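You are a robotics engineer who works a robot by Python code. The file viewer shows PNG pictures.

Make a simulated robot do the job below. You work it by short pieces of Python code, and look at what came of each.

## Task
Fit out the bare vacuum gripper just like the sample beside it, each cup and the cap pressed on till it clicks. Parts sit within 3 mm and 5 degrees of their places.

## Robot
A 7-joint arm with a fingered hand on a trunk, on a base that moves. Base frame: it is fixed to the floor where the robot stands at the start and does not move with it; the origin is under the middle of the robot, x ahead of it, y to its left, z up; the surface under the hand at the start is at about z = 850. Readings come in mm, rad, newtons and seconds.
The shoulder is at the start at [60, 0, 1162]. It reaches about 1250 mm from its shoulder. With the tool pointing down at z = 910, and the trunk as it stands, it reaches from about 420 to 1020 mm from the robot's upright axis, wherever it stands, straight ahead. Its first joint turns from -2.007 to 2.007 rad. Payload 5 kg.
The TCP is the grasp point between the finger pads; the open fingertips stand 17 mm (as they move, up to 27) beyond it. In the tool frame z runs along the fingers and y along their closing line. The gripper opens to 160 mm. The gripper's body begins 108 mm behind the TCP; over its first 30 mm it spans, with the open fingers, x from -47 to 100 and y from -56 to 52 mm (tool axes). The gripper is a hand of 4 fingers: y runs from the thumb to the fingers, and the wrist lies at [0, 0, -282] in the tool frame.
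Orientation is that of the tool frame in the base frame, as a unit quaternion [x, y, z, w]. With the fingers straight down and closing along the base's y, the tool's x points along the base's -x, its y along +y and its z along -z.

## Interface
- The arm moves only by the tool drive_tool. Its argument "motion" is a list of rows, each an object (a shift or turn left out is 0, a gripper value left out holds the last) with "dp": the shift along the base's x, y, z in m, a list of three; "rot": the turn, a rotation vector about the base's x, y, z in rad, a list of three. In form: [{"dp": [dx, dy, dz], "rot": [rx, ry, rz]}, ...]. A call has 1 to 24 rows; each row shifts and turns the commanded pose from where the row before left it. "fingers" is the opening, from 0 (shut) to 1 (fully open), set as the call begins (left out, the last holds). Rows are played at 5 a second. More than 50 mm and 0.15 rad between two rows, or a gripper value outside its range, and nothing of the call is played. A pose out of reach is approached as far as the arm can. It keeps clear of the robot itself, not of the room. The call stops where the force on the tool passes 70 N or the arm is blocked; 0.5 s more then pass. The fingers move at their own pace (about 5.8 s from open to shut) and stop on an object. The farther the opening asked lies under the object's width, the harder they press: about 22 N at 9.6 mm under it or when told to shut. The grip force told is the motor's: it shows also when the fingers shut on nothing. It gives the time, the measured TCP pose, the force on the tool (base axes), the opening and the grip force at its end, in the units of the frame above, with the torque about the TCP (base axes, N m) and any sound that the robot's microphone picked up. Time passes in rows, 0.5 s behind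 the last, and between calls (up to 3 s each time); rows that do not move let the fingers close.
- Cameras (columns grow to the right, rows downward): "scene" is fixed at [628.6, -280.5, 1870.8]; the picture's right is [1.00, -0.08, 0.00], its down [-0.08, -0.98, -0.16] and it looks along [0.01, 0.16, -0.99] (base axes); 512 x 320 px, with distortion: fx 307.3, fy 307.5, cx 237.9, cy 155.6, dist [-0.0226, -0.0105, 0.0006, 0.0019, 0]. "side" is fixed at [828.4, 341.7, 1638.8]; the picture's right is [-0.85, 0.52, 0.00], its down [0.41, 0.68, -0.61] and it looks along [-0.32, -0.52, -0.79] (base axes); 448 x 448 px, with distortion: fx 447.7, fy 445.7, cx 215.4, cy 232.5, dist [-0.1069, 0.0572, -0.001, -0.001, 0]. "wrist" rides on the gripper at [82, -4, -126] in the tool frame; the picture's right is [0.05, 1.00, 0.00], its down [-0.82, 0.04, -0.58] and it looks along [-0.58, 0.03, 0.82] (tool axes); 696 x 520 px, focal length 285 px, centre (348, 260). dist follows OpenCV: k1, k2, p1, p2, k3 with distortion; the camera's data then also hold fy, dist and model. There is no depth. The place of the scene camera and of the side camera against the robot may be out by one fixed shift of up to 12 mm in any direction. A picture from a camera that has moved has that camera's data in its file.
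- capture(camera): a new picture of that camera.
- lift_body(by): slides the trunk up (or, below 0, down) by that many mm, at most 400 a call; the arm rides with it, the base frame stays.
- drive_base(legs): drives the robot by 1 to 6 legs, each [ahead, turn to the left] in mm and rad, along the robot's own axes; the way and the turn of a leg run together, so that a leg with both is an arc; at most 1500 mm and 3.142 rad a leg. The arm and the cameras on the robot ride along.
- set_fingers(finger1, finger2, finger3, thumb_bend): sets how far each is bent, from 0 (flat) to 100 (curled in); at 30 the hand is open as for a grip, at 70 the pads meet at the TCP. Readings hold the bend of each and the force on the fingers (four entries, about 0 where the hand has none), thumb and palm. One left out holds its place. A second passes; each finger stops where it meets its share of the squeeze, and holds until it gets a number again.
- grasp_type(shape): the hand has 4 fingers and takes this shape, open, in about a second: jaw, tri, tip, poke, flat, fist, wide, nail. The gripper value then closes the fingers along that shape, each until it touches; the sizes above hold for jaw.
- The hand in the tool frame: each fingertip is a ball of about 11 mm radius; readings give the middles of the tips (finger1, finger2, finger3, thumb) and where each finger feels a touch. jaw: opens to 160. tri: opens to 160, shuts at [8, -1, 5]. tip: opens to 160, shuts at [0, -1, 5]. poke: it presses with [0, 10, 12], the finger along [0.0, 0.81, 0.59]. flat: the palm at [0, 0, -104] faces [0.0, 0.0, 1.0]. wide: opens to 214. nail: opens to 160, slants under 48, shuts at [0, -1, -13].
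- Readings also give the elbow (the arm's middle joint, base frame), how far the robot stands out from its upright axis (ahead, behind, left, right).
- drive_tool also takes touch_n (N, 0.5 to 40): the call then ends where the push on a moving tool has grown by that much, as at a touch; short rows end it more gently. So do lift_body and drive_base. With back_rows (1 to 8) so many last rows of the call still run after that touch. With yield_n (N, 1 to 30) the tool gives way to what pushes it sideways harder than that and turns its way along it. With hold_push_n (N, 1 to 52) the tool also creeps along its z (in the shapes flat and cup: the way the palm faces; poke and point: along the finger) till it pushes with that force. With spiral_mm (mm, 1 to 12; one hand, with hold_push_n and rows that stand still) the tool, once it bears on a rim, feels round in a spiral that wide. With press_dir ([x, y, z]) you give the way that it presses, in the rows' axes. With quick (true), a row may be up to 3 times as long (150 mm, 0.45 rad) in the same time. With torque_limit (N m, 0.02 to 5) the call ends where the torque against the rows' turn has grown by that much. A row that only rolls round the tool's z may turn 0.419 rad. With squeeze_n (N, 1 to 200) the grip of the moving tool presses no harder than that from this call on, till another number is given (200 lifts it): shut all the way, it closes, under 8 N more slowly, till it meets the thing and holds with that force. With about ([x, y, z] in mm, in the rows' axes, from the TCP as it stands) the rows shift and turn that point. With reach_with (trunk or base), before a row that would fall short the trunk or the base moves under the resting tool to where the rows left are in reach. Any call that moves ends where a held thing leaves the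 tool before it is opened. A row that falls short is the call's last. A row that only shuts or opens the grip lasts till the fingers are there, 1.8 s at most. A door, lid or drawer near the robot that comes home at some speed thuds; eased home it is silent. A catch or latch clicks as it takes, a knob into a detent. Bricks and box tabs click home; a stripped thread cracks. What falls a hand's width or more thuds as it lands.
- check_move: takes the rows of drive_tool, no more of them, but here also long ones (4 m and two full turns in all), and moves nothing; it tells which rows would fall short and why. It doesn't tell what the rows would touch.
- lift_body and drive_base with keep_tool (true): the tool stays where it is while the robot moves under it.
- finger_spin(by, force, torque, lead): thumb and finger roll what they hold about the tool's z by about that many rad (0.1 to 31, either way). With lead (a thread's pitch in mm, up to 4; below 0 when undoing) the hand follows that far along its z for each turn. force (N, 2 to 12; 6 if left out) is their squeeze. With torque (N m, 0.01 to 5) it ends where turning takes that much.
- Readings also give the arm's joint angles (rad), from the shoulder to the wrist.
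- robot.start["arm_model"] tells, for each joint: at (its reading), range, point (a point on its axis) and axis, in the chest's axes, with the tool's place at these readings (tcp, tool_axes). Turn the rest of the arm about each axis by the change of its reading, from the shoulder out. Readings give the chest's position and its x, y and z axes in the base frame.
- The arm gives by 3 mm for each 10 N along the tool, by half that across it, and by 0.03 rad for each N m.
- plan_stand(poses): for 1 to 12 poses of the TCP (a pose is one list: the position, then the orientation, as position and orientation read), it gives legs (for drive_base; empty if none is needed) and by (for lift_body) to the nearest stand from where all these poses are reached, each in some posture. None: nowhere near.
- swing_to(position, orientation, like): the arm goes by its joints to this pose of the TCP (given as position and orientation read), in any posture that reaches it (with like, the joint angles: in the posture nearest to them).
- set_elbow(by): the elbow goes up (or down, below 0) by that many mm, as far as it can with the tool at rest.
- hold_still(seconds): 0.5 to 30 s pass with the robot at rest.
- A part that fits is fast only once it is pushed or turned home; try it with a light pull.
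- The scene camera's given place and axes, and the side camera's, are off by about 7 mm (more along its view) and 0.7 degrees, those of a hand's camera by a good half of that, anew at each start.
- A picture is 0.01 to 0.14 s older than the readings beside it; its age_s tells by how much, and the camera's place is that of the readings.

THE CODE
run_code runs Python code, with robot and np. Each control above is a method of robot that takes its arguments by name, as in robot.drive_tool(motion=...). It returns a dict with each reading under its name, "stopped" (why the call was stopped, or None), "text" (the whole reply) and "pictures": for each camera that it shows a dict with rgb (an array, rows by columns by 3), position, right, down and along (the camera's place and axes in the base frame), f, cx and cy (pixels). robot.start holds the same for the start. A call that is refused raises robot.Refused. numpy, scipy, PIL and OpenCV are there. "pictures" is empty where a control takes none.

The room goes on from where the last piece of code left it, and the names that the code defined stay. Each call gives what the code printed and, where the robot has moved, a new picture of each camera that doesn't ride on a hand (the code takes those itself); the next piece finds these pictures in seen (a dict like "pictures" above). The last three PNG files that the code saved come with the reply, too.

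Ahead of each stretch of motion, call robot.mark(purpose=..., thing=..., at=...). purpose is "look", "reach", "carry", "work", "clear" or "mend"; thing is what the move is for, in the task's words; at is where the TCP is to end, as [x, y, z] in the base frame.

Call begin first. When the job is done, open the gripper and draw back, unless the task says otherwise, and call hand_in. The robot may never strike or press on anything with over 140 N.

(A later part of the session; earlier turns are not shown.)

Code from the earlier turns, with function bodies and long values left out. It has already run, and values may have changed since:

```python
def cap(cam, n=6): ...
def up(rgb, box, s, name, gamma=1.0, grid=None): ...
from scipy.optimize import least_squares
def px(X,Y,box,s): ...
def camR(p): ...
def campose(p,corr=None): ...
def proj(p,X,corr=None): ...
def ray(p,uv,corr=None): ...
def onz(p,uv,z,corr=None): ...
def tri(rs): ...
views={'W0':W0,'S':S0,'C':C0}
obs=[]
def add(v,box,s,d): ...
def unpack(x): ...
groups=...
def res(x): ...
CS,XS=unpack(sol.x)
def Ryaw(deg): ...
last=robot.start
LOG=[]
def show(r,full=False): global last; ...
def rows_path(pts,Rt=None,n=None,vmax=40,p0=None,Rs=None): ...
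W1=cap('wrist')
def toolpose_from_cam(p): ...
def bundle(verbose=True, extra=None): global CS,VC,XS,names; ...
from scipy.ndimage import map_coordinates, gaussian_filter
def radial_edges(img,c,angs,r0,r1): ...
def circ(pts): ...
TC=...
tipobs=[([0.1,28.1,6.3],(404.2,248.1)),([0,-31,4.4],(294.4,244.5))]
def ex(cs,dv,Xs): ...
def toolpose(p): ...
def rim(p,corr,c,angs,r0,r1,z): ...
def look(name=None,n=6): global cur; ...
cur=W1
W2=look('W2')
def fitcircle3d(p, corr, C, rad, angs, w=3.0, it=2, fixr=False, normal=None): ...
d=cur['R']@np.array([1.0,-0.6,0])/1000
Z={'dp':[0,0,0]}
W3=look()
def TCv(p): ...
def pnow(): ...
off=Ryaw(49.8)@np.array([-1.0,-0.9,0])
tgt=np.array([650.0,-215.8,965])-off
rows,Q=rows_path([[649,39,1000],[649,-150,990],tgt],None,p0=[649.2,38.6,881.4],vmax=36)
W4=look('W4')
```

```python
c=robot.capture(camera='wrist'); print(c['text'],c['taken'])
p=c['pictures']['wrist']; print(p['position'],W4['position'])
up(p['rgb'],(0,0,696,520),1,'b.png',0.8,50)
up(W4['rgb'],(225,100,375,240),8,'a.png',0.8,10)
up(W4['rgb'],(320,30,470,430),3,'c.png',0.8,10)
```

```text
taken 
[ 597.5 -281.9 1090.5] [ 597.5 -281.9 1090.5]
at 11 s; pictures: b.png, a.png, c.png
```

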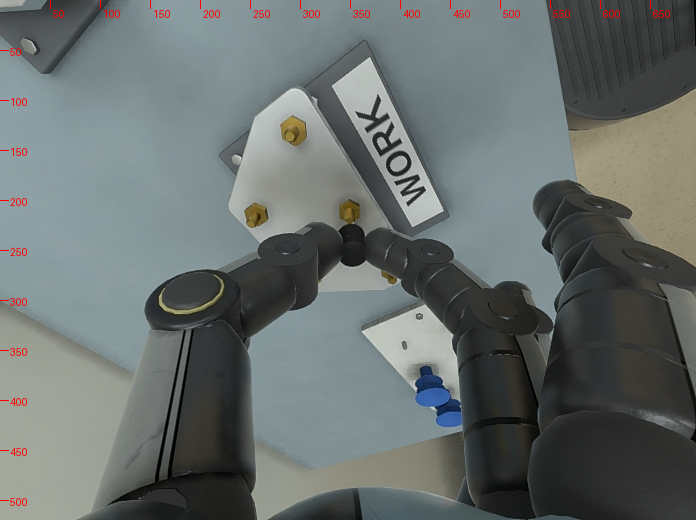

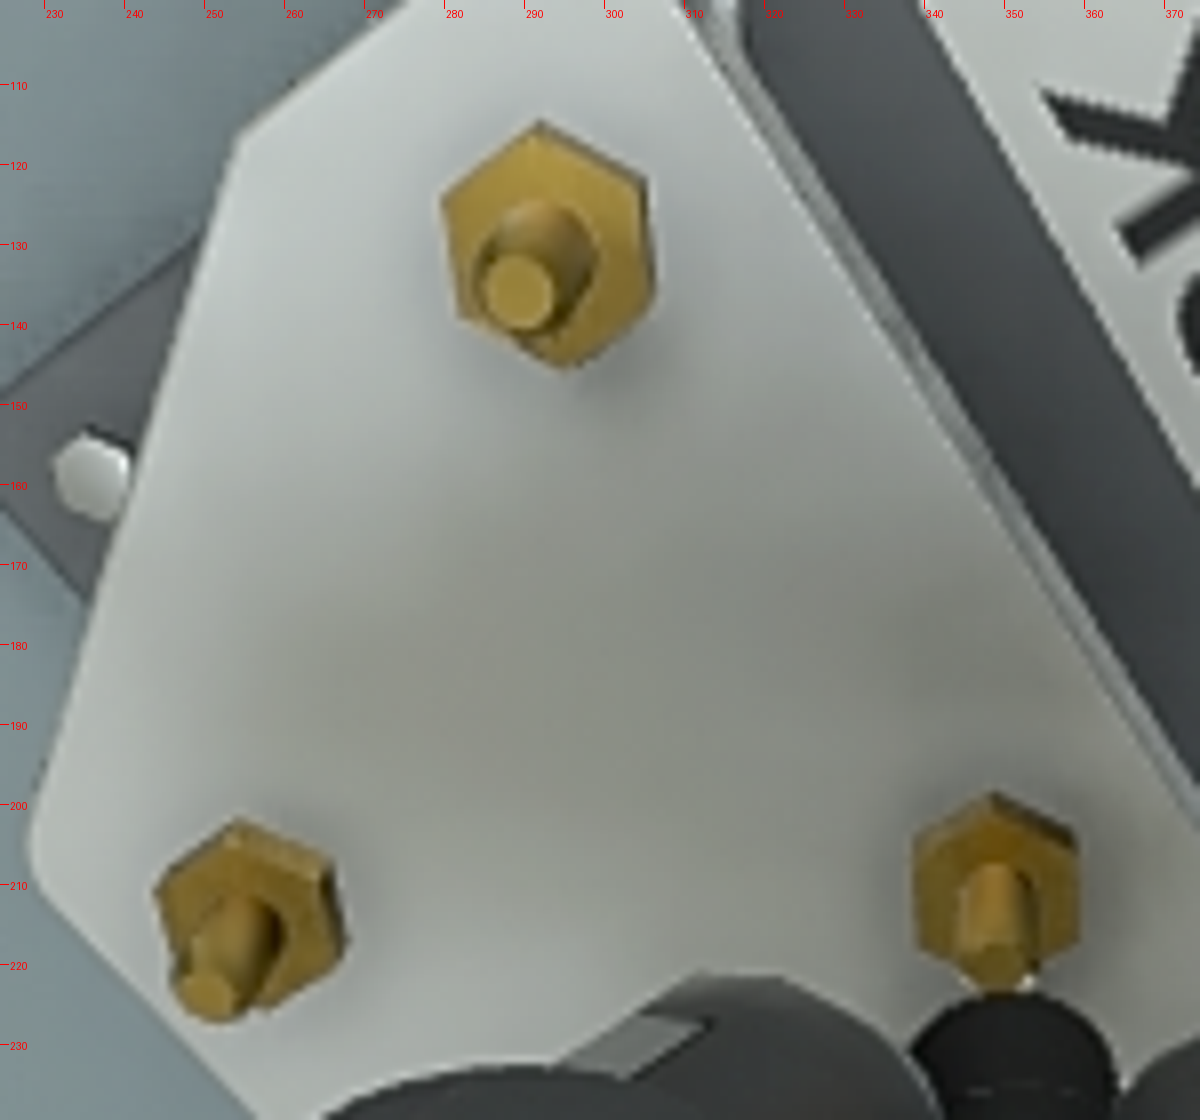

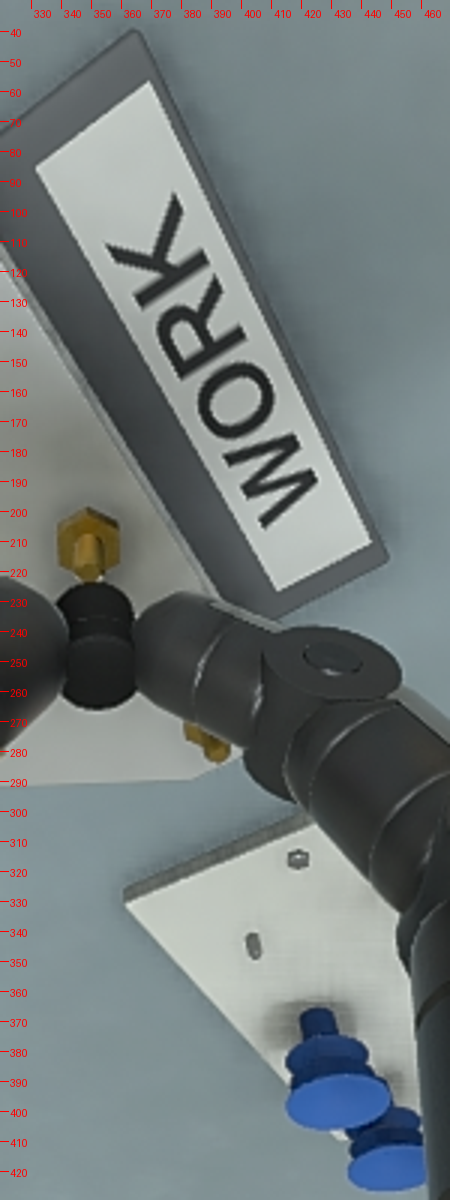

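```python
add('W4',(225,100),8,{'NR':(547,250),'NRt':(519,291),'FR':(245,924),'FRt':(209,995),'NM':(997,904),'NMt':(998,970),'wsFR':(92,479)})
add('W4',(320,30),3,{'wl1':(150.5,81),'wl2':(371.5,542),'wl3':(279,592),'tFR':(124,903),'tsR':(298,860)})
add('W0',(375,95),8,{'NRt':(306,571),'NMt':(664,619),'NLt':(1014,668),'FRt':(377,904),'FLt':(725,948)})
add('W2',(0,0),2,{'tNR':(582,28),'tFR':(175,396),'tsR':(379,291)})
add('W2',(240,290),6,{'tsL':(878,426)})
def addcirc(v,k,rad,angs):
    global obs
    C,r,e=fitcircle3d(views[v],CS['W'],XS[k],rad,angs); print(v,k,C,r,e)
    obs[:]=[o for o in obs if not(o[0]==v and o[1]==k)]; obs.append((v,k,tuple(proj(views[v],C,CS['W']))))
for v in('W1','W2'):
    addcirc(v,'K',7.9,[(0,35),(75,180)]); addcirc(v,'O1',13.5,[(0,360)]); addcirc(v,'O2',13.5,[(-40,240)]); addcirc(v,'B2',21,[(0,360)])
addcirc('W2','B1',21,[(-90,140)]); addcirc('W4','B1',21,[(0,360)])
for k,r in (('O1',13.5),('O2',13.5),('B2',21),('sNR',13.5),('sFL',13.5),('sNL',21),('sFR',21)): addcirc('W0',k,r,[(0,360)])
# hex centres from the far views mix top and sides: use them with their own points
obs[:]=[(v,k+'m' if (k in('NR','NM','NL','FR','FL') and v in('S','C','W0')) else k,uv) for v,k,uv in obs]
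groups[0]=['NRm','NMm','NLm','FRm','FLm']; groups.append(['NRt','NMt','FRt'])
def ex(cs,dv,Xs):
    r=[(proj(TC,np.array(q,float),cs['W'])-uv)/1.2 for q,uv in tipobs]
    for k in('NR','NM','FR','NL','FL'):
        if k+'t' in Xs: r.append((Xs[k+'t'][:2]-Xs[k+'m'][:2])/0.3)
    for v in dv:
        p=views[v]; rd=p.get('r',robot.start); r.append((toolpose(p)[0]+camR(p)@dv[v][:3]-np.array(rd['position']))/0.6)
    return np.concatenate(r)
bundle(True,ex)
for v,k,uv in obs:
    if v=='W4' and k in('NR','NM','FR'):
        print(k,tri([ray(W4,uv,VC['W4']),(XS[k+'t'],np.array([0,0,1.]))]))
```

```text
W1 K [649.51  38.57 882.28] 7.87 0.066
W1 O1 [648.4  -10.13 894.58] 13.53 0.06
W1 O2 [659.81 119.52 894.5 ] 13.48 0.122
W1 B2 [730.02 113.71 902.18] 21.12 0.136
W2 K [649.8   37.49 882.28] 7.87 0.045
W2 O1 [648.68 -10.77 894.58] 13.51 0.043
W2 O2 [660.11 118.03 894.5 ] 13.42 0.112
W2 B2 [730.01 112.42 902.18] 21.09 0.117
W2 B1 [724.45  47.82 902.21] 21.1 0.075
W4 B1 [723.03  46.1  902.21] 21.23 0.231
W0 O1 [648.29  -9.21 894.58] 13.4 0.196
W0 O2 [659.89 120.24 894.5 ] 13.52 0.148
W0 B2 [729.7  113.98 902.18] 21.08 0.224
W0 sNR [ 682.36 -529.04  946.63] 13.38 0.124
W0 sFL [ 745.24 -442.2   946.66] 13.5 0.121
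W0 sNL [ 693.28 -409.38  954.29] 20.98 0.164
W0 sFR [ 739.72 -506.17  954.28] 21.01 0.142
cost 41.87385696782837 179
W [-2.53 -1.46  2.11] [-1.66 -0.97 -0.57] sd [0.48 0.53 1.29] [1.9  1.72 1.96]
S [ 8.62 -2.95  1.7 ] [-6.84  4.41  1.26] sd [2.82 3.15 2.03] [3.3  3.1  2.48]
C [-5.38 -6.43 19.83] [ 4.25  2.54 -7.14] sd [4.23 3.45 1.55] [3.43 4.31 2.21]
W0 [-0.2  -0.04  0.75] [-0.55 -1.08 -1.31]
W1 [-0.4  -0.13  0.19] [ 0.05 -0.03  0.1 ]
W2 [ 0.43  0.62 -0.12] [ 0.4   0.11 -0.45]
W4 [-0.82  0.41 -0.04] [-0.54  0.69  1.69]
B1 [724.43  48.72 902.39] [0.79 0.86 1.37]
B2 [730.15 113.64 902.32] [0.81 0.97 1.36]
FLm [ 709.22 -188.34  913.3 ] [0.84 0.74 1.44]
FRm [ 703.57 -252.06  913.32] [0.87 0.67 1.44]
FRt [ 703.54 -252.1   925.53] [0.89 0.65 1.48]
K [650.33  38.79 881.55] [0.67 0.82 1.42]
NLm [ 656.79 -155.9   913.32] [0.76 0.72 1.44]
NMm [ 651.62 -215.51  913.31] [0.77 0.66 1.44]
NMt [ 651.63 -215.47  925.55] [0.75 0.67 1.48]
NRm [ 646.45 -275.16  913.31] [0.8  0.62 1.44]
NRt [ 646.45 -275.25  925.54] [0.79 0.6  1.49]
O1 [649.2   -9.92 894.  ] [0.65 0.73 1.36]
O2 [660.43 119.78 894.02] [0.72 0.96 1.36]
sFL [ 747.88 -442.25  945.71] [1.18 0.8  1.65]
sFR [ 742.01 -505.91  953.84] [1.24 0.87 1.63]
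sNL [ 695.2  -409.5   953.83] [1.05 0.73 1.62]
sNM [ 689.79 -469.32  932.96] [1.14 0.84 1.78]
sNR [ 684.93 -529.34  945.71] [1.19 0.9  1.66]
sl1 [ 627.28 -529.86  859.97] [1.18 0.84 1.49]
sl2 [ 638.7  -399.08  859.93] [1.01 0.73 1.49]
sl3 [ 669.33 -402.16  859.91] [1.05 0.75 1.49]
ssNL [ 684.93 -405.07  862.68] [1.07 0.78 1.53]
tFL [768.61 155.15 861.26] [1.   1.13 1.42]
tFR [749.59 -63.55 861.33] [0.8  0.79 1.41]
tNL [629.6  166.44 861.3 ] [0.89 1.11 1.42]
tNR [610.79 -51.48 861.25] [0.64 0.68 1.41]
tsL [698.08 149.27 864.31] [0.79 1.05 1.43]
tsR [681.46 -46.04 864.12] [0.71 0.73 1.42]
wb2 [ 598.88 -136.25  858.49] [0.74 0.77 1.6 ]
wl1 [ 589.23 -275.16  860.  ] [0.78 0.6  1.48]
wl2 [ 600.6  -145.43  859.88] [0.69 0.71 1.48]
wl3 [ 630.57 -147.79  859.94] [0.72 0.72 1.48]
wsFL [ 719.92 -157.58  862.73] [0.93 0.93 1.53]
wsFR [ 709.06 -284.78  862.73] [0.94 0.66 1.53]
wsNL [ 646.33 -151.2   862.71] [0.79 0.76 1.52]
NR [ 646.46 -275.31  912.86]
FR [ 703.59 -252.26  913.42]
NM [ 651.63 -215.46  914.07]
at 11 s; pictures: none, as the robot has not moved
```

```python
def truetool(p,corr):
    c,R=campose(p,corr); c0,Rc=campose(TC,CS['W']); Rt=R@Rc.T; return c-Rt@c0,Rt
t,Rt=truetool(W4,VC['W4']); print(t,Rt[:,2]*1000)
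print('W2 true',truetool(W2,VC['W2'])[0])
for nm,p in (('free',W2),('grip',W3),('now',W4)):
    print(nm,fitcircle3d(TCv(p),CS['W'],[0,-0.5,-0.5],7.9,[(20,35),(75,140),(225,315)],fixr=True),fitcircle3d(TCv(p),CS['W'],[0,-0.5,19.6],7.9,[(200,340)],fixr=True))
b=fitcircle3d(TCv(W4),CS['W'],[0,-0.5,19.8],7.9,[(200,340)],fixr=True)[0]
print('cap bottom',t+Rt@b,'barb',XS['NMt'],'delta',XS['NMt']-(t+Rt@b))
```

```text
[ 648.52 -216.51  965.12] [   2.05    3.66 -999.99]
W2 true [649.55  39.78 881.21]
free (array([ 0.42, -1.25, -0.5 ]), 7.9, 0.067) (array([-0.28, -1.27, 19.6 ]), 7.9, 0.051)
grip (array([-1.31, -0.26, -0.5 ]), 7.9, 0.127) (array([-1.91, -1.03, 19.6 ]), 7.9, 0.068)
now (array([-1.26, -0.32, -0.5 ]), 7.9, 0.12) (array([-1.98, -0.94, 19.6 ]), 7.9, 0.033)
cap bottom [ 650.61 -215.44  945.33] barb [ 651.63 -215.47  925.55] delta [  1.03  -0.02 -19.78]
at 11 s; pictures: none, as the robot has not moved
```

```python
def rows_about(d,rv,n):
    u=np.diff((1-np.cos(np.pi*np.arange(n+1)/n))/2)
    return [{'dp':(np.array(d)*w/1000).tolist(),'rot':(np.array(rv)*w).tolist()} for w in u]
ax=Rt@np.array([0,-0.031,1]); ax/=np.linalg.norm(ax); rv=np.cross(ax,[0,0,-1.])
d=XS['NMt']+[0,0,2.5]-(t+Rt@b)
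print(d,rv*1000)
show(robot.drive_tool(motion=rows_about(d,rv,4),about=(Rt@b).tolist()))
W5=look('W5')
up(W5['rgb'],(220,130,410,290),6,'a.png',0.6,10)
for k in ['NRt','NMt','FRt']: print(k,proj(W5,XS[k],CS['W']))
```

```text
[  1.03  -0.02 -17.28] [16.35 25.7   0.  ]
{'stopped': None, 'time_s': 12.2, 'position': [650.7, -216.2, 947.5], 'orientation': [-0.421, 0.907, 0.014, -0.01], 'wrist_force': [1.1, -0.5, -0.4], 'ft_torque': [0.04, 0.06, -0.02], 'grip_width': 11.8, 'grasp_force': 22.1, 'bend': [27.0, 68.0, 27.0, 67.0], 'finger forces': [0.0, 18.8, 0.0, 0.1, 19.1, 0.1], 'fingertips': [[29.9, 94.7, 4.2], [-0.2, 14.9, 6.7], [-30.0, 94.7, 4.6], [0.1, -17.7, 3.2]], 'touch': [None, [-1.0, 7.4, 6.1], None, [0.8, -8.3, 4.3]], "joints allow a turn about the tool's z of": [6.283, -1.047]}
tcp(cam) [ 650.81 -216.33  948.89] read [650.7, -216.2, 947.5] tool z [ -30.79   18.99 -999.35] yaw 49.87
NRt [285.14 140.82]
NMt [350.74 231.39]
FRt [242.91 236.63]
at 12 s; pictures: scene, side, a.png
```

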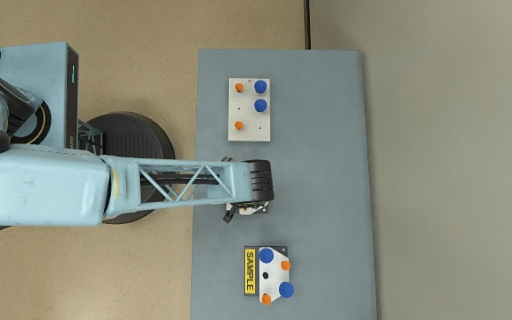

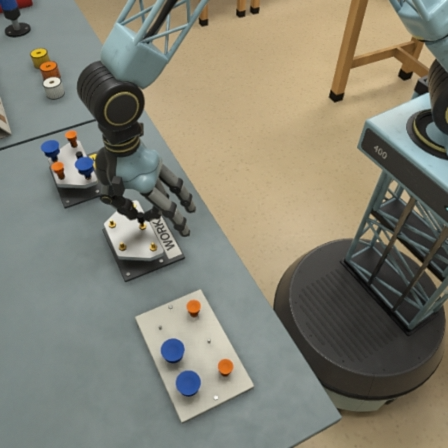

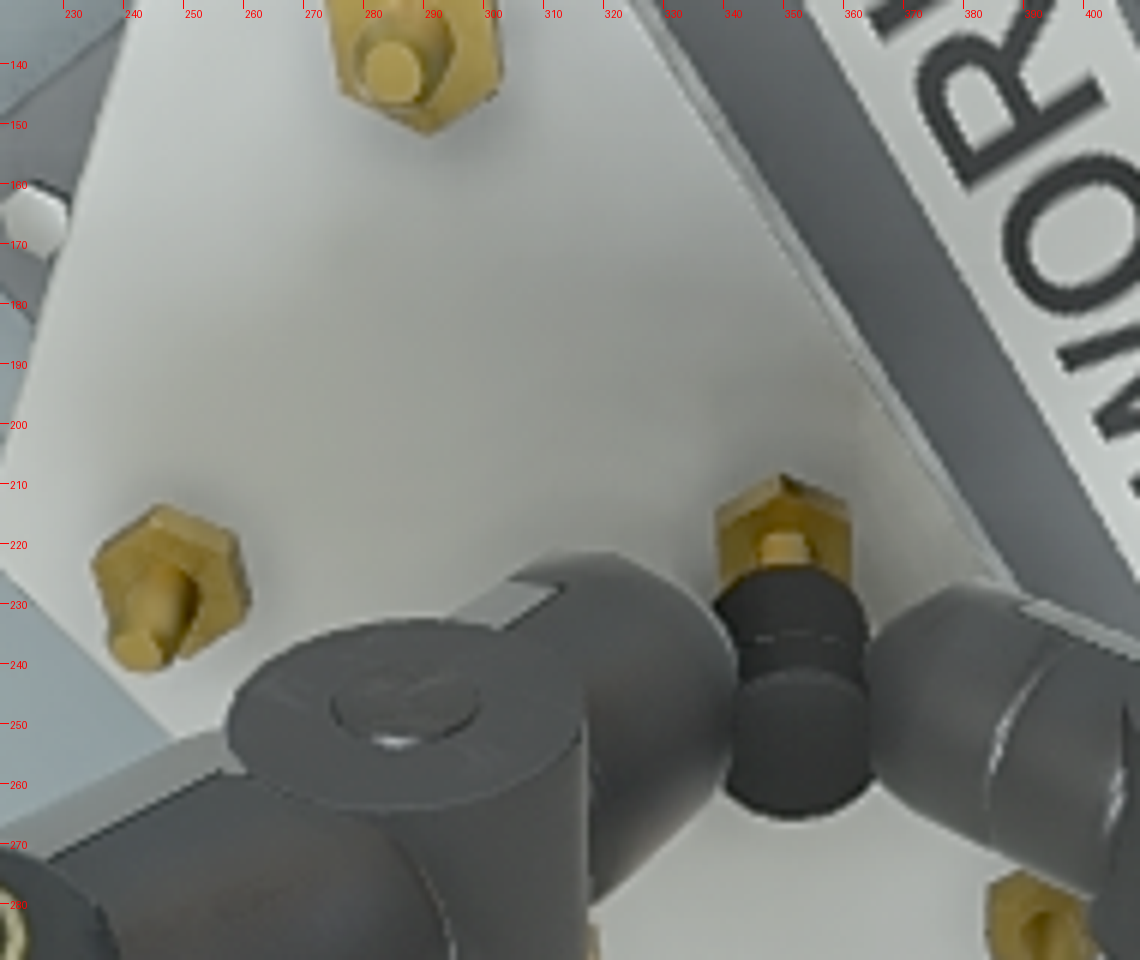

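```python
robot.mark(purpose='work',thing='the cap',at=[650.8,-216.3,933])
show(robot.drive_tool(motion=[{'dp':[0,0,-0.002]}]*9,touch_n=8))
W6=look()
up(W6['rgb'],(280,180,420,300),8,'a.png',0.6,10)
```

```text
{'stopped': None, 'time_s': 14.5, 'position': [650.4, -214.8, 932.9], 'orientation': [-0.42, 0.907, 0.013, -0.01], 'wrist_force': [0.5, -0.4, 6.7], 'ft_torque': [-0.01, -0.02, -0.03], 'grip_width': 12.6, 'grasp_force': 22.1, 'bend': [27.0, 68.0, 27.0, 67.0], 'finger forces': [0.0, 18.0, 0.0, 0.0, 18.1, 0.0], 'fingertips': [[30.1, 93.8, 4.7], [-0.2, 14.9, 6.7], [-30.6, 93.6, 5.1], [0.1, -17.7, 3.2]], 'touch': [None, [-1.7, 8.1, 5.8], None, [-1.5, -7.6, 4.5]], "joints allow a turn about the tool's z of": [6.283, -1.047]}
tcp(cam) [ 649.85 -217.14  931.95] read [650.4, -214.8, 932.9] tool z [ -29.01   17.03 -999.43] yaw 50.04
at 15 s; pictures: scene, side, a.png
```

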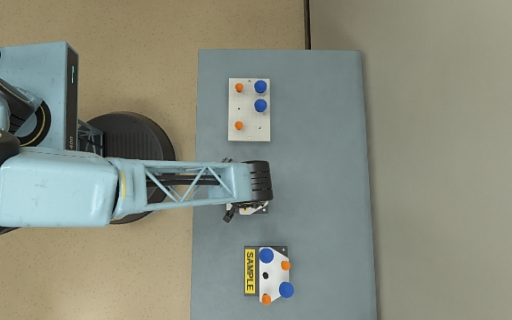

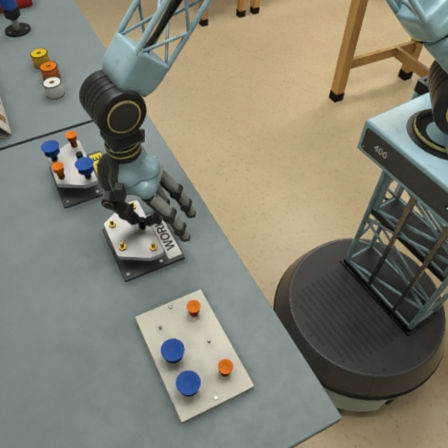

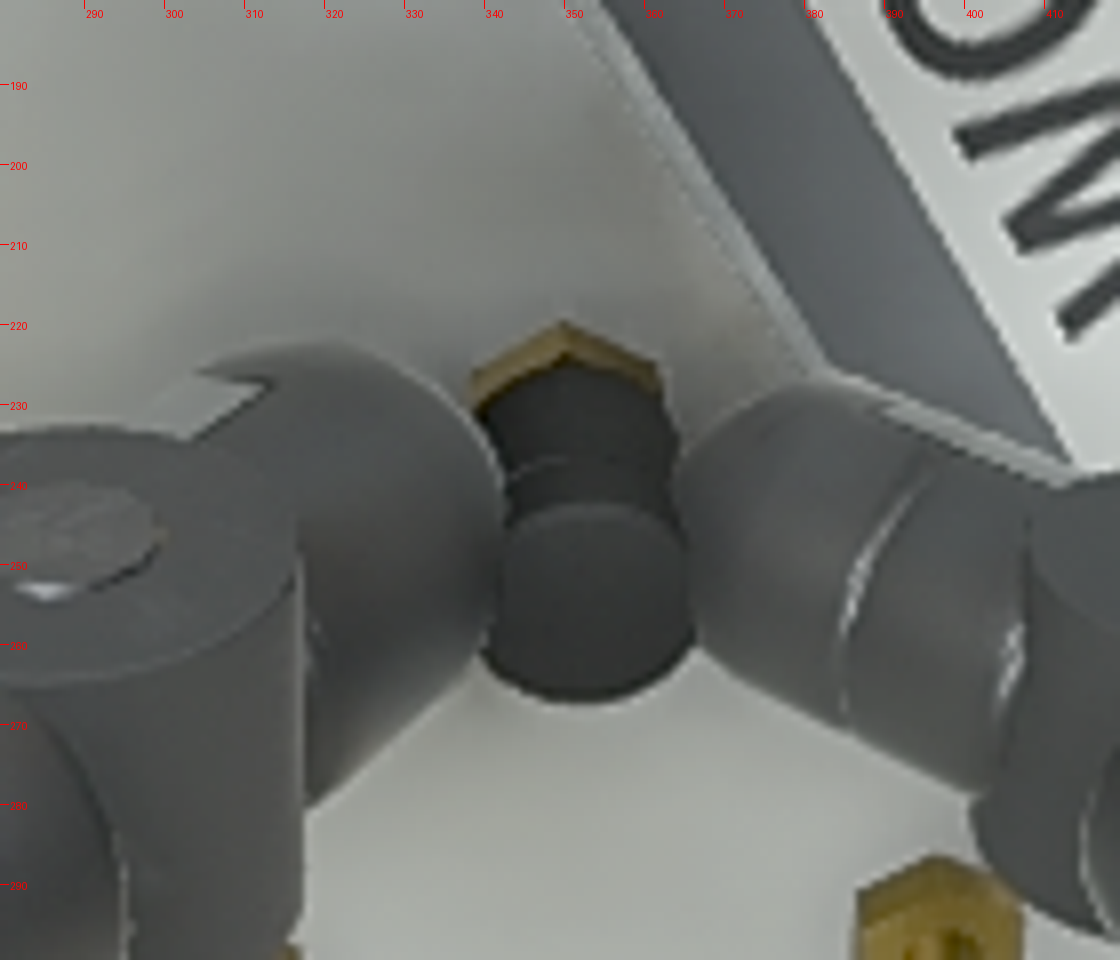

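```python
print(last['text'][-300:])
show(robot.drive_tool(motion=[Z]*4,hold_push_n=18,press_dir=[0,0,-1]),True)
W7=look()
up(W7['rgb'],(280,180,420,300),8,'a.png',0.6,10)
```

```text
1529.3]
joints allow a turn about the tool's z of: [6.283, -1.047]
trunk travel left (down, up): [-517.0, 473.0]
robot x, y, heading: [1.0, -0.6, -0.0]
stands out: [719.0, 310.0, 350.0, 350.0]
chest position: [-1.0, 0.5, 1163.1]
chest axes: [[1.0, 0.0, 0.0002], [0.0, 1.0, 0.0], [-0.0002, 0.0, 1.0]]
time_s: 15.5
position: [650.3, -217.7, 929.0]
orientation: [-0.422, 0.906, 0.013, -0.009]
wrist_force: [-0.7, 0.1, 15.4]
mean force: [-0.66, -0.38, 11.5]
ft_torque: [0.0, -0.01, -0.02]
grip_width: 13.0
grasp_force: 21.7
shape: tip
bend: [27.0, 68.0, 27.0, 67.0]
finger forces: [0.0, 22.8, 0.0, 0.0, 23.6, 0.0]
fingertips: [[30.1, 93.8, 4.7], [-0.2, 14.9, 6.7], [-30.6, 93.6, 5.1], [0.5, -16.0, 3.5]]
touch: [-, [-0.9, 8.7, 3.8], -, [-1.5, -7.5, 2.7]]
joint angles: [0.759, 0.677, 0.534, 1.868, -0.471, 0.759, -2.405]
elbow: [323.7, -219.9, 1529.3]
joints allow a turn about the tool's z of: [6.283, -1.047]
trunk travel left (down, up): [-517.0, 473.0]
robot x, y, heading: [1.0, -0.6, -0.0]
stands out: [720.0, 310.0, 350.0, 350.0]
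chest position: [0.3, 0.5, 1162.1]
chest axes: [[1.0, -0.0001, 0.0006], [0.0001, 1.0, -0.0001], [-0.0006, 0.0001, 1.0]]
heard: snap
tcp(cam) [ 649.94 -215.82  930.41] read [650.3, -217.7, 929.0] tool z [ -26.81   16.42 -999.51] yaw 50.03
at 16 s; pictures: scene, side, a.png
```

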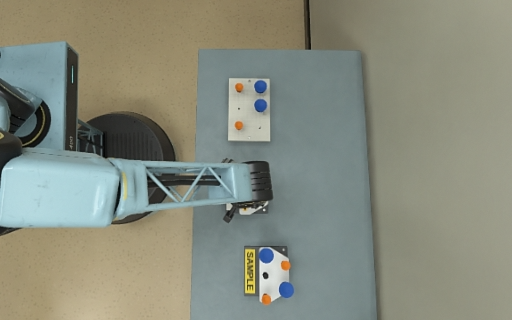

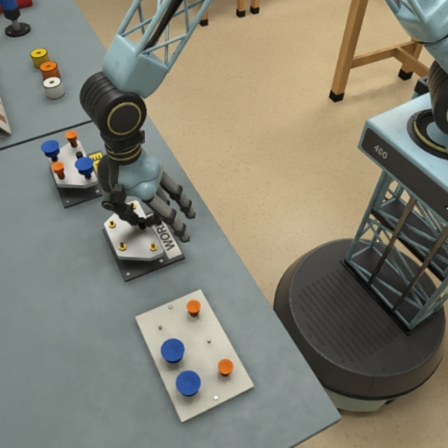

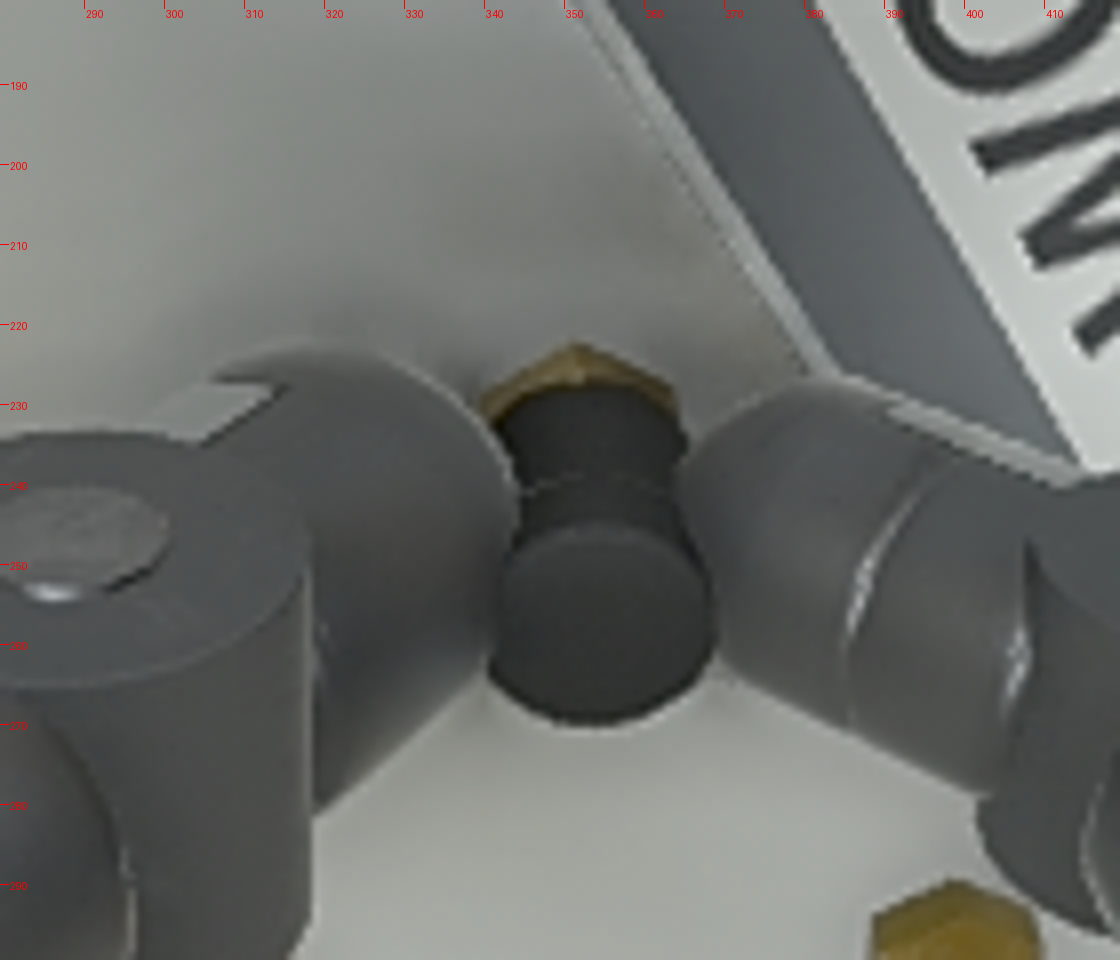

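```python
robot.mark(purpose='work',thing='the cap',at=[650.5,-216.3,933])
show(robot.drive_tool(motion=[Z]*4,hold_push_n=4,press_dir=[0,0,1]))
W8=look()
up(W8['rgb'],(280,180,420,300),6,'a.png',0.6,10)
```

```text
{'stopped': None, 'time_s': 16.8, 'position': [651.2, -216.3, 936.6], 'orientation': [-0.421, 0.907, 0.014, -0.009], 'wrist_force': [-0.4, -0.1, 0.3], 'mean force': [0.07, -0.72, 1.53], 'ft_torque': [0.02, -0.02, -0.01], 'grip_width': 12.4, 'grasp_force': 10.0, 'bend': [29.0, 68.0, 29.0, 67.0], 'finger forces': [0.1, 9.2, 0.0, 0.0, 8.9, 0.1], 'fingertips': [[30.4, 92.5, 4.4], [-0.2, 14.9, 6.7], [-30.6, 92.1, 5.7], [-0.6, -18.4, 3.1]], 'touch': [None, [-1.7, 6.4, 6.5], None, [-0.7, -8.3, 3.3]], "joints allow a turn about the tool's z of": [6.283, -1.047], 'heard': 'pop'}
tcp(cam) [ 650.38 -216.02  936.45] read [651.2, -216.3, 936.6] tool z [ -28.77   16.99 -999.44] yaw 49.95
at 17 s; pictures: scene, side, a.png
```

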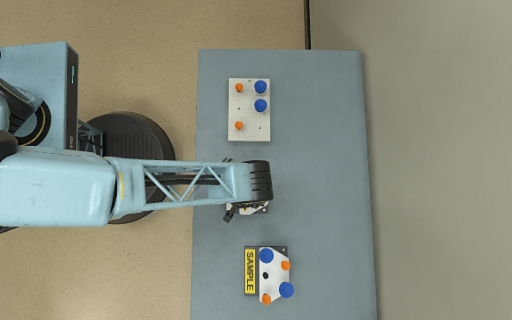

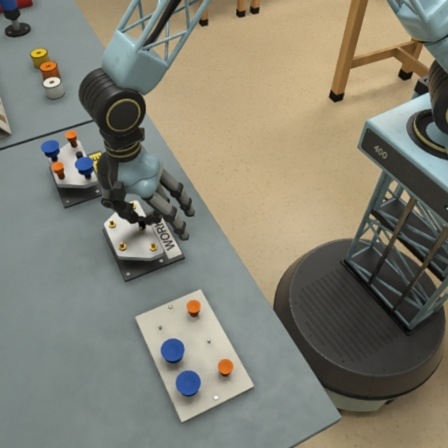

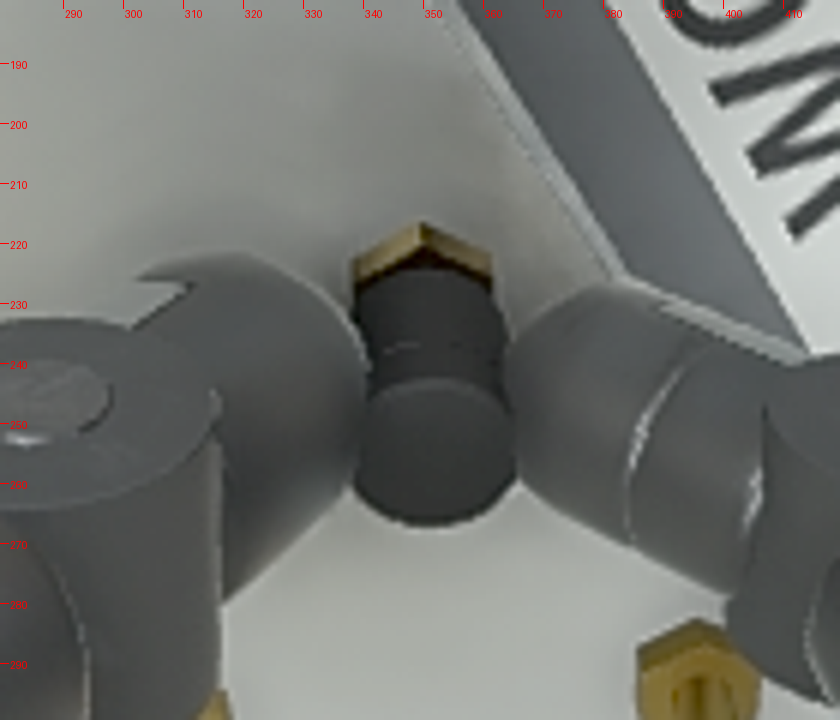

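```python
robot.mark(purpose='mend',thing='the cap',at=[650.5,-216.3,930])
def dz(*a): return [{'dp':[0,0,x/1000]} for x in a]
show(robot.drive_tool(motion=dz(3,5,3),fingers=0.0))
W9=look()
up(W9['rgb'],(280,180,420,300),6,'a.png',0.6,10)
print(fitcircle3d(TCv(W9),CS['W'],[-1,-0.5,-0.5],7.9,[(40,140),(225,315)],fixr=True),fitcircle3d(TCv(W9),CS['W'],[-2,-0.5,19.6],7.9,[(200,340)],fixr=True))
```

```text
{'stopped': None, 'time_s': 17.7, 'position': [651.1, -215.8, 946.3], 'orientation': [-0.421, 0.907, 0.014, -0.009], 'wrist_force': [0.5, -0.3, 0.0], 'ft_torque': [-0.03, 0.02, -0.03], 'grip_width': 12.5, 'grasp_force': 9.8, 'bend': [28.0, 68.0, 28.0, 66.0], 'finger forces': [0.0, 8.5, 0.0, 0.0, 8.8, 0.1], 'fingertips': [[30.7, 94.0, 4.9], [-0.2, 14.9, 6.7], [-29.8, 93.4, 5.0], [-0.6, -18.4, 3.1]], 'touch': [None, [-2.3, 6.6, 6.3], None, [-0.7, -7.7, 4.9]], "joints allow a turn about the tool's z of": [6.283, -1.047]}
tcp(cam) [ 651.23 -216.4   946.26] read [651.1, -215.8, 946.3] tool z [ -28.69   17.21 -999.44] yaw 49.83
(array([-2.12, -0.72, -0.5 ]), 7.9, 0.093) (array([-2.83, -1.18, 19.6 ]), 7.9, 0.09)
at 18 s; pictures: scene, side, a.png
```

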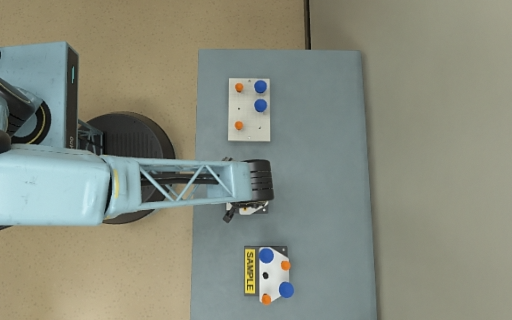

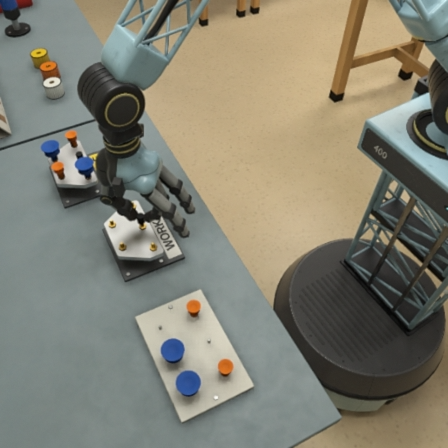

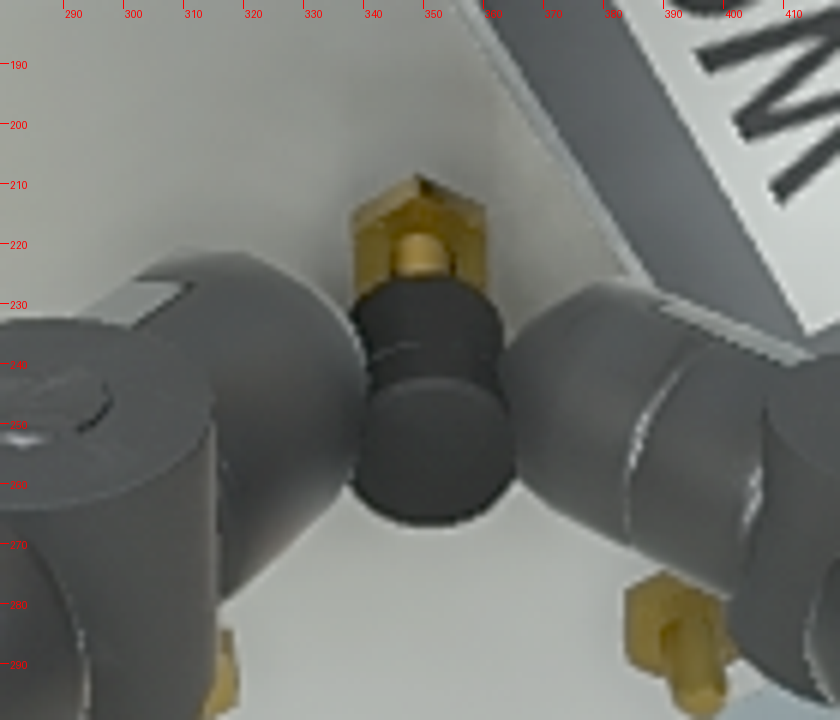

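```python
d=cur['R']@np.array([0,-0.3,0])
rows=dz(-3,-4,-4,-3,-2); rows[0]['dp'][0]=d[0]/1000; rows[0]['dp'][1]=d[1]/1000
show(robot.drive_tool(motion=rows,touch_n=8,fingers=0.0,squeeze_n=24))
W10=look()
up(W10['rgb'],(280,180,420,300),6,'a.png',0.6,10)
```

```text
{'stopped': None, 'time_s': 19.2, 'position': [651.3, -217.8, 931.5], 'orientation': [-0.421, 0.907, 0.014, -0.009], 'wrist_force': [-1.8, 0.0, 4.2], 'ft_torque': [0.03, 0.02, -0.02], 'grip_width': 12.4, 'grasp_force': 18.2, 'bend': [28.0, 68.0, 28.0, 67.0], 'finger forces': [0.1, 12.3, 0.0, 0.0, 11.9, 0.0], 'fingertips': [[30.7, 94.0, 4.9], [-0.2, 14.9, 6.7], [-29.8, 93.4, 5.0], [-0.6, -18.4, 3.1]], 'touch': [None, [-2.1, 8.3, 4.9], None, [-0.6, -8.7, 4.3]], "joints allow a turn about the tool's z of": [6.283, -1.047]}
tcp(cam) [ 649.94 -216.56  931.72] read [651.3, -217.8, 931.5] tool z [ -29.22   18.33 -999.4 ] yaw 49.93
at 19 s; pictures: scene, side, a.png
```

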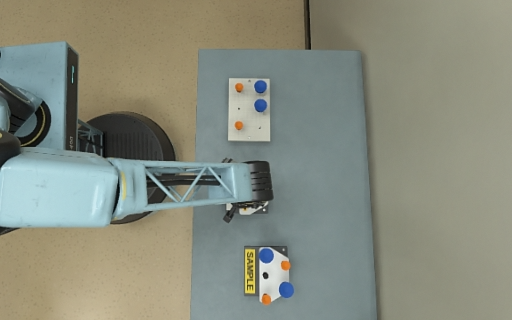

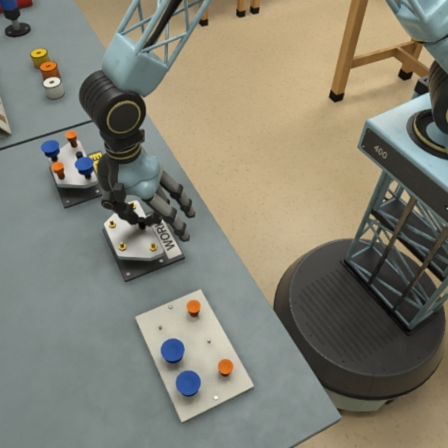

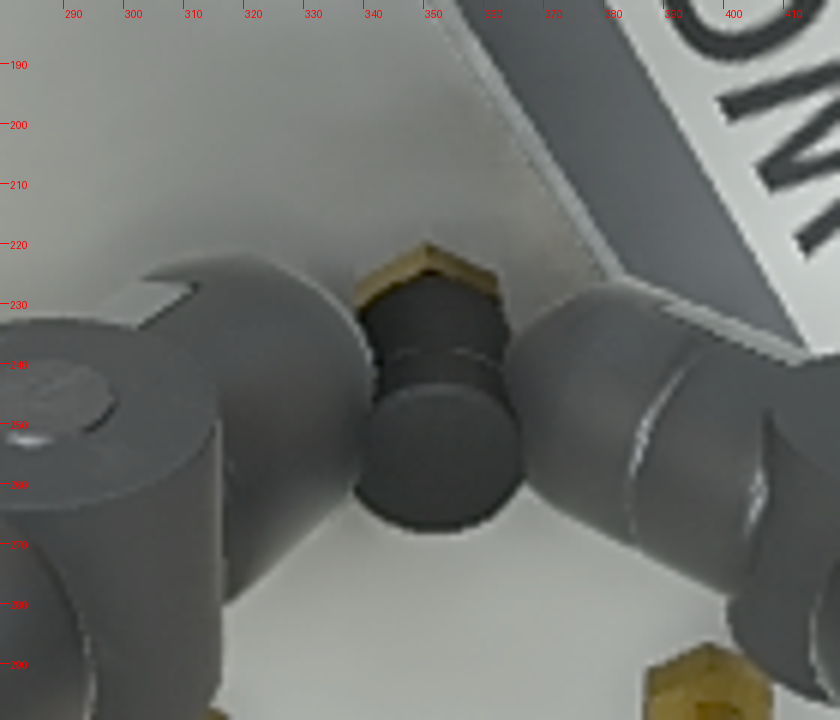

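```python
robot.mark(purpose='work',thing='the cap',at=[650.5,-216.3,929])
show(robot.drive_tool(motion=[Z]*7,hold_push_n=21,press_dir=[0,0,-1]))
W11=look()
up(W11['rgb'],(280,180,420,300),6,'a.png',0.6,10)
```

```text
{'stopped': None, 'time_s': 20.8, 'position': [651.8, -217.2, 928.4], 'orientation': [-0.421, 0.907, 0.012, -0.009], 'wrist_force': [-2.9, -0.8, 20.0], 'mean force': [-2.24, -1.35, 14.53], 'ft_torque': [0.02, 0.01, -0.01], 'grip_width': 13.5, 'grasp_force': 21.9, 'bend': [27.0, 68.0, 27.0, 67.0], 'finger forces': [0.1, 25.0, 0.1, 0.0, 24.7, 0.0], 'fingertips': [[30.2, 94.6, 3.6], [0.1, 14.3, 4.5], [-30.2, 93.5, 3.9], [-0.2, -16.4, 3.7]], 'touch': [None, [-0.5, 7.8, 4.2], None, [-0.8, -6.8, 1.9]], "joints allow a turn about the tool's z of": [6.283, -1.047], 'heard': 'snap'}
tcp(cam) [ 650.39 -217.71  927.56] read [651.8, -217.2, 928.4] tool z [ -26.76   15.83 -999.52] yaw 49.9
at 21 s; pictures: scene, side, a.png
```

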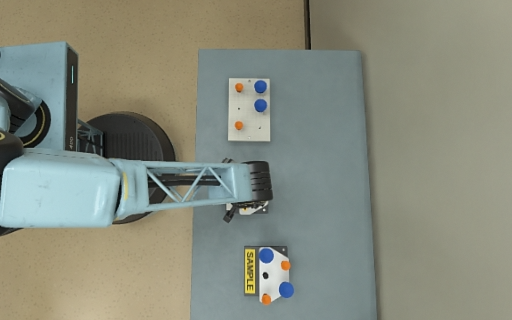

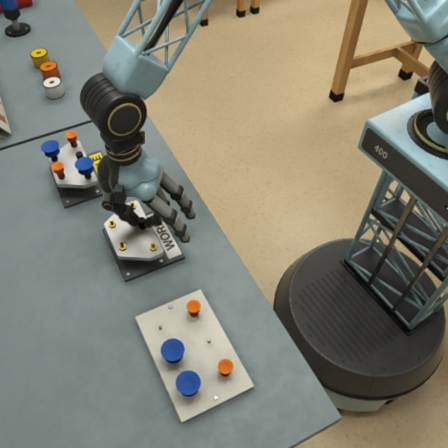

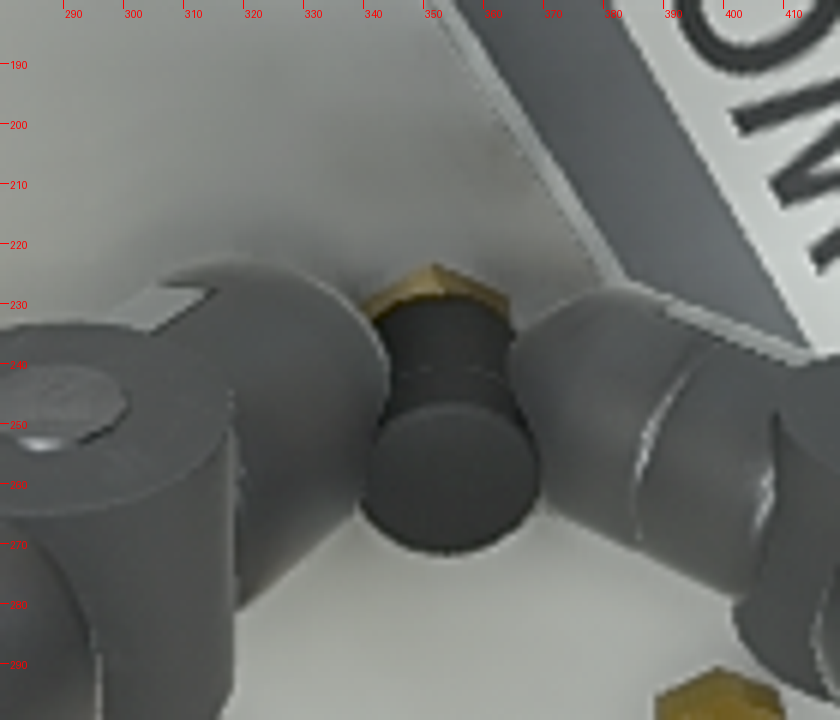

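```python
def brief(r):
    global last; last=r; LOG.append(r)
    print(r['time_s'],'stop',r['stopped'],'pos',r['position'],'F',r['wrist_force'],'mean',r.get('mean force'),'w',r['grip_width'],'g',r['grasp_force'],'ff',r['finger forces'],'heard',r.get('heard'))
    return r
r=brief(robot.drive_tool(motion=dz(3,4,3,0,0)))
f=r['mean force'][2]
if not r.get('heard') and f>-2:
    r=brief(robot.drive_tool(motion=dz(min(3,(f+3)*0.5),0,0,0)))
W12=look()
up(W12['rgb'],(280,180,420,300),6,'a.png',0.6,10)
```

```text
22.3 stop None pos [650.8, -216.6, 931.2] F [-0.5, 0.2, 0.3] mean [-1.05, -0.22, 0.2] w 12.6 g 10.1 ff [0.0, 9.8, 0.1, 0.1, 8.7, 0.1] heard None
23.4 stop None pos [650.7, -217.0, 931.6] F [-2.3, -0.7, -3.0] mean [-2.09, 0.22, -2.7] w 11.8 g 22.0 ff [0.1, 18.3, 0.1, 0.1, 17.2, 0.1] heard None
tcp(cam) [ 649.76 -217.66  930.42] read [650.7, -217.0, 931.6] tool z [ -29.05   16.72 -999.44] yaw 49.94
at 23 s; pictures: scene, side, a.png
```

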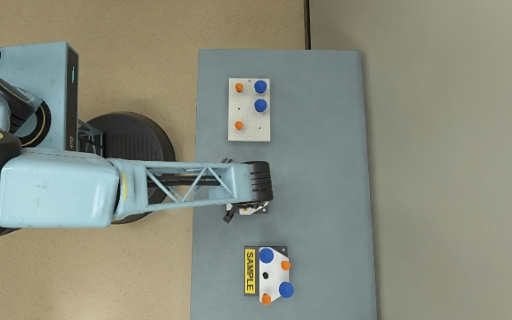

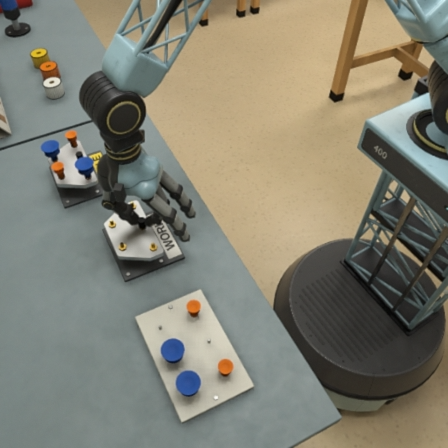

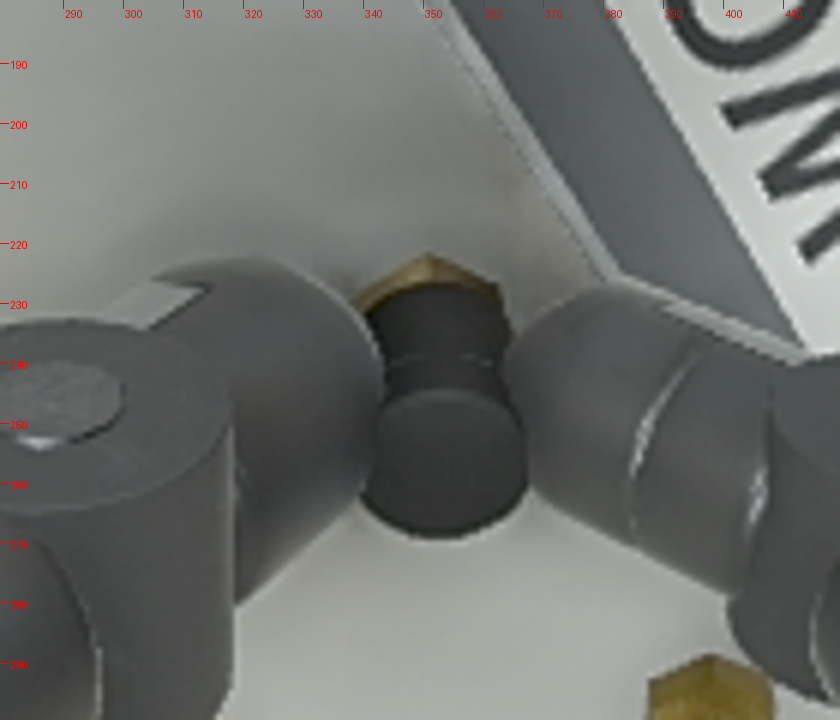

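```python
def ringfit(p,corr,k,pts):
    # level ring on the part's axis through picked outline pixels: height and radius
    def f(x): return np.array([np.linalg.norm(onz(p,u,861.3+x[0],corr)[:2]-XS[k][:2])-x[1] for u in pts])
    s=least_squares(f,[20,12]); return s.x,np.abs(s.fun).max().round(2)
bx=(240,290)
for k,nm,pts in [('B2','base',[(463,375),(480,347),(520,336),(562,347),(583,378)]),('B2','bulge1',[(370,505),(400,455),(515,422),(620,452),(659,510)]),('B2','bulge2',[(360,580),(385,535),(510,494),(640,548),(659,585)]),
  ('O2','base',[(942,180),(965,142),(1015,129),(1055,140),(1075,170)]),('O2','bulge1',[(933,303),(953,256),(1030,222),(1100,235),(1139,285)]),('O2','bulge2',[(943,355),(1140,312),(1150,330)])]:
    print(k,nm,ringfit(W2,VC['W2'],k,[px(X,Y,bx,6) for X,Y in pts]))
up(W2['rgb'],(380,300,455,375),14,'a.png',0.45,10)
up(W4['rgb'],(400,355,470,430),14,'b.png',0.45,10)
```

```text
B2 base (array([1.68, 7.94]), np.float64(0.32))
B2 bulge1 (array([21.41, 17.62]), np.float64(0.24))
B2 bulge2 (array([30.8 , 17.42]), np.float64(0.43))
O2 base (array([1.33, 7.88]), np.float64(0.16))
O2 bulge1 (array([18.64, 11.34]), np.float64(0.25))
O2 bulge2 (array([26.59, 11.06]), np.float64(0.07))
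at 23 s; pictures: a.png, b.png
```

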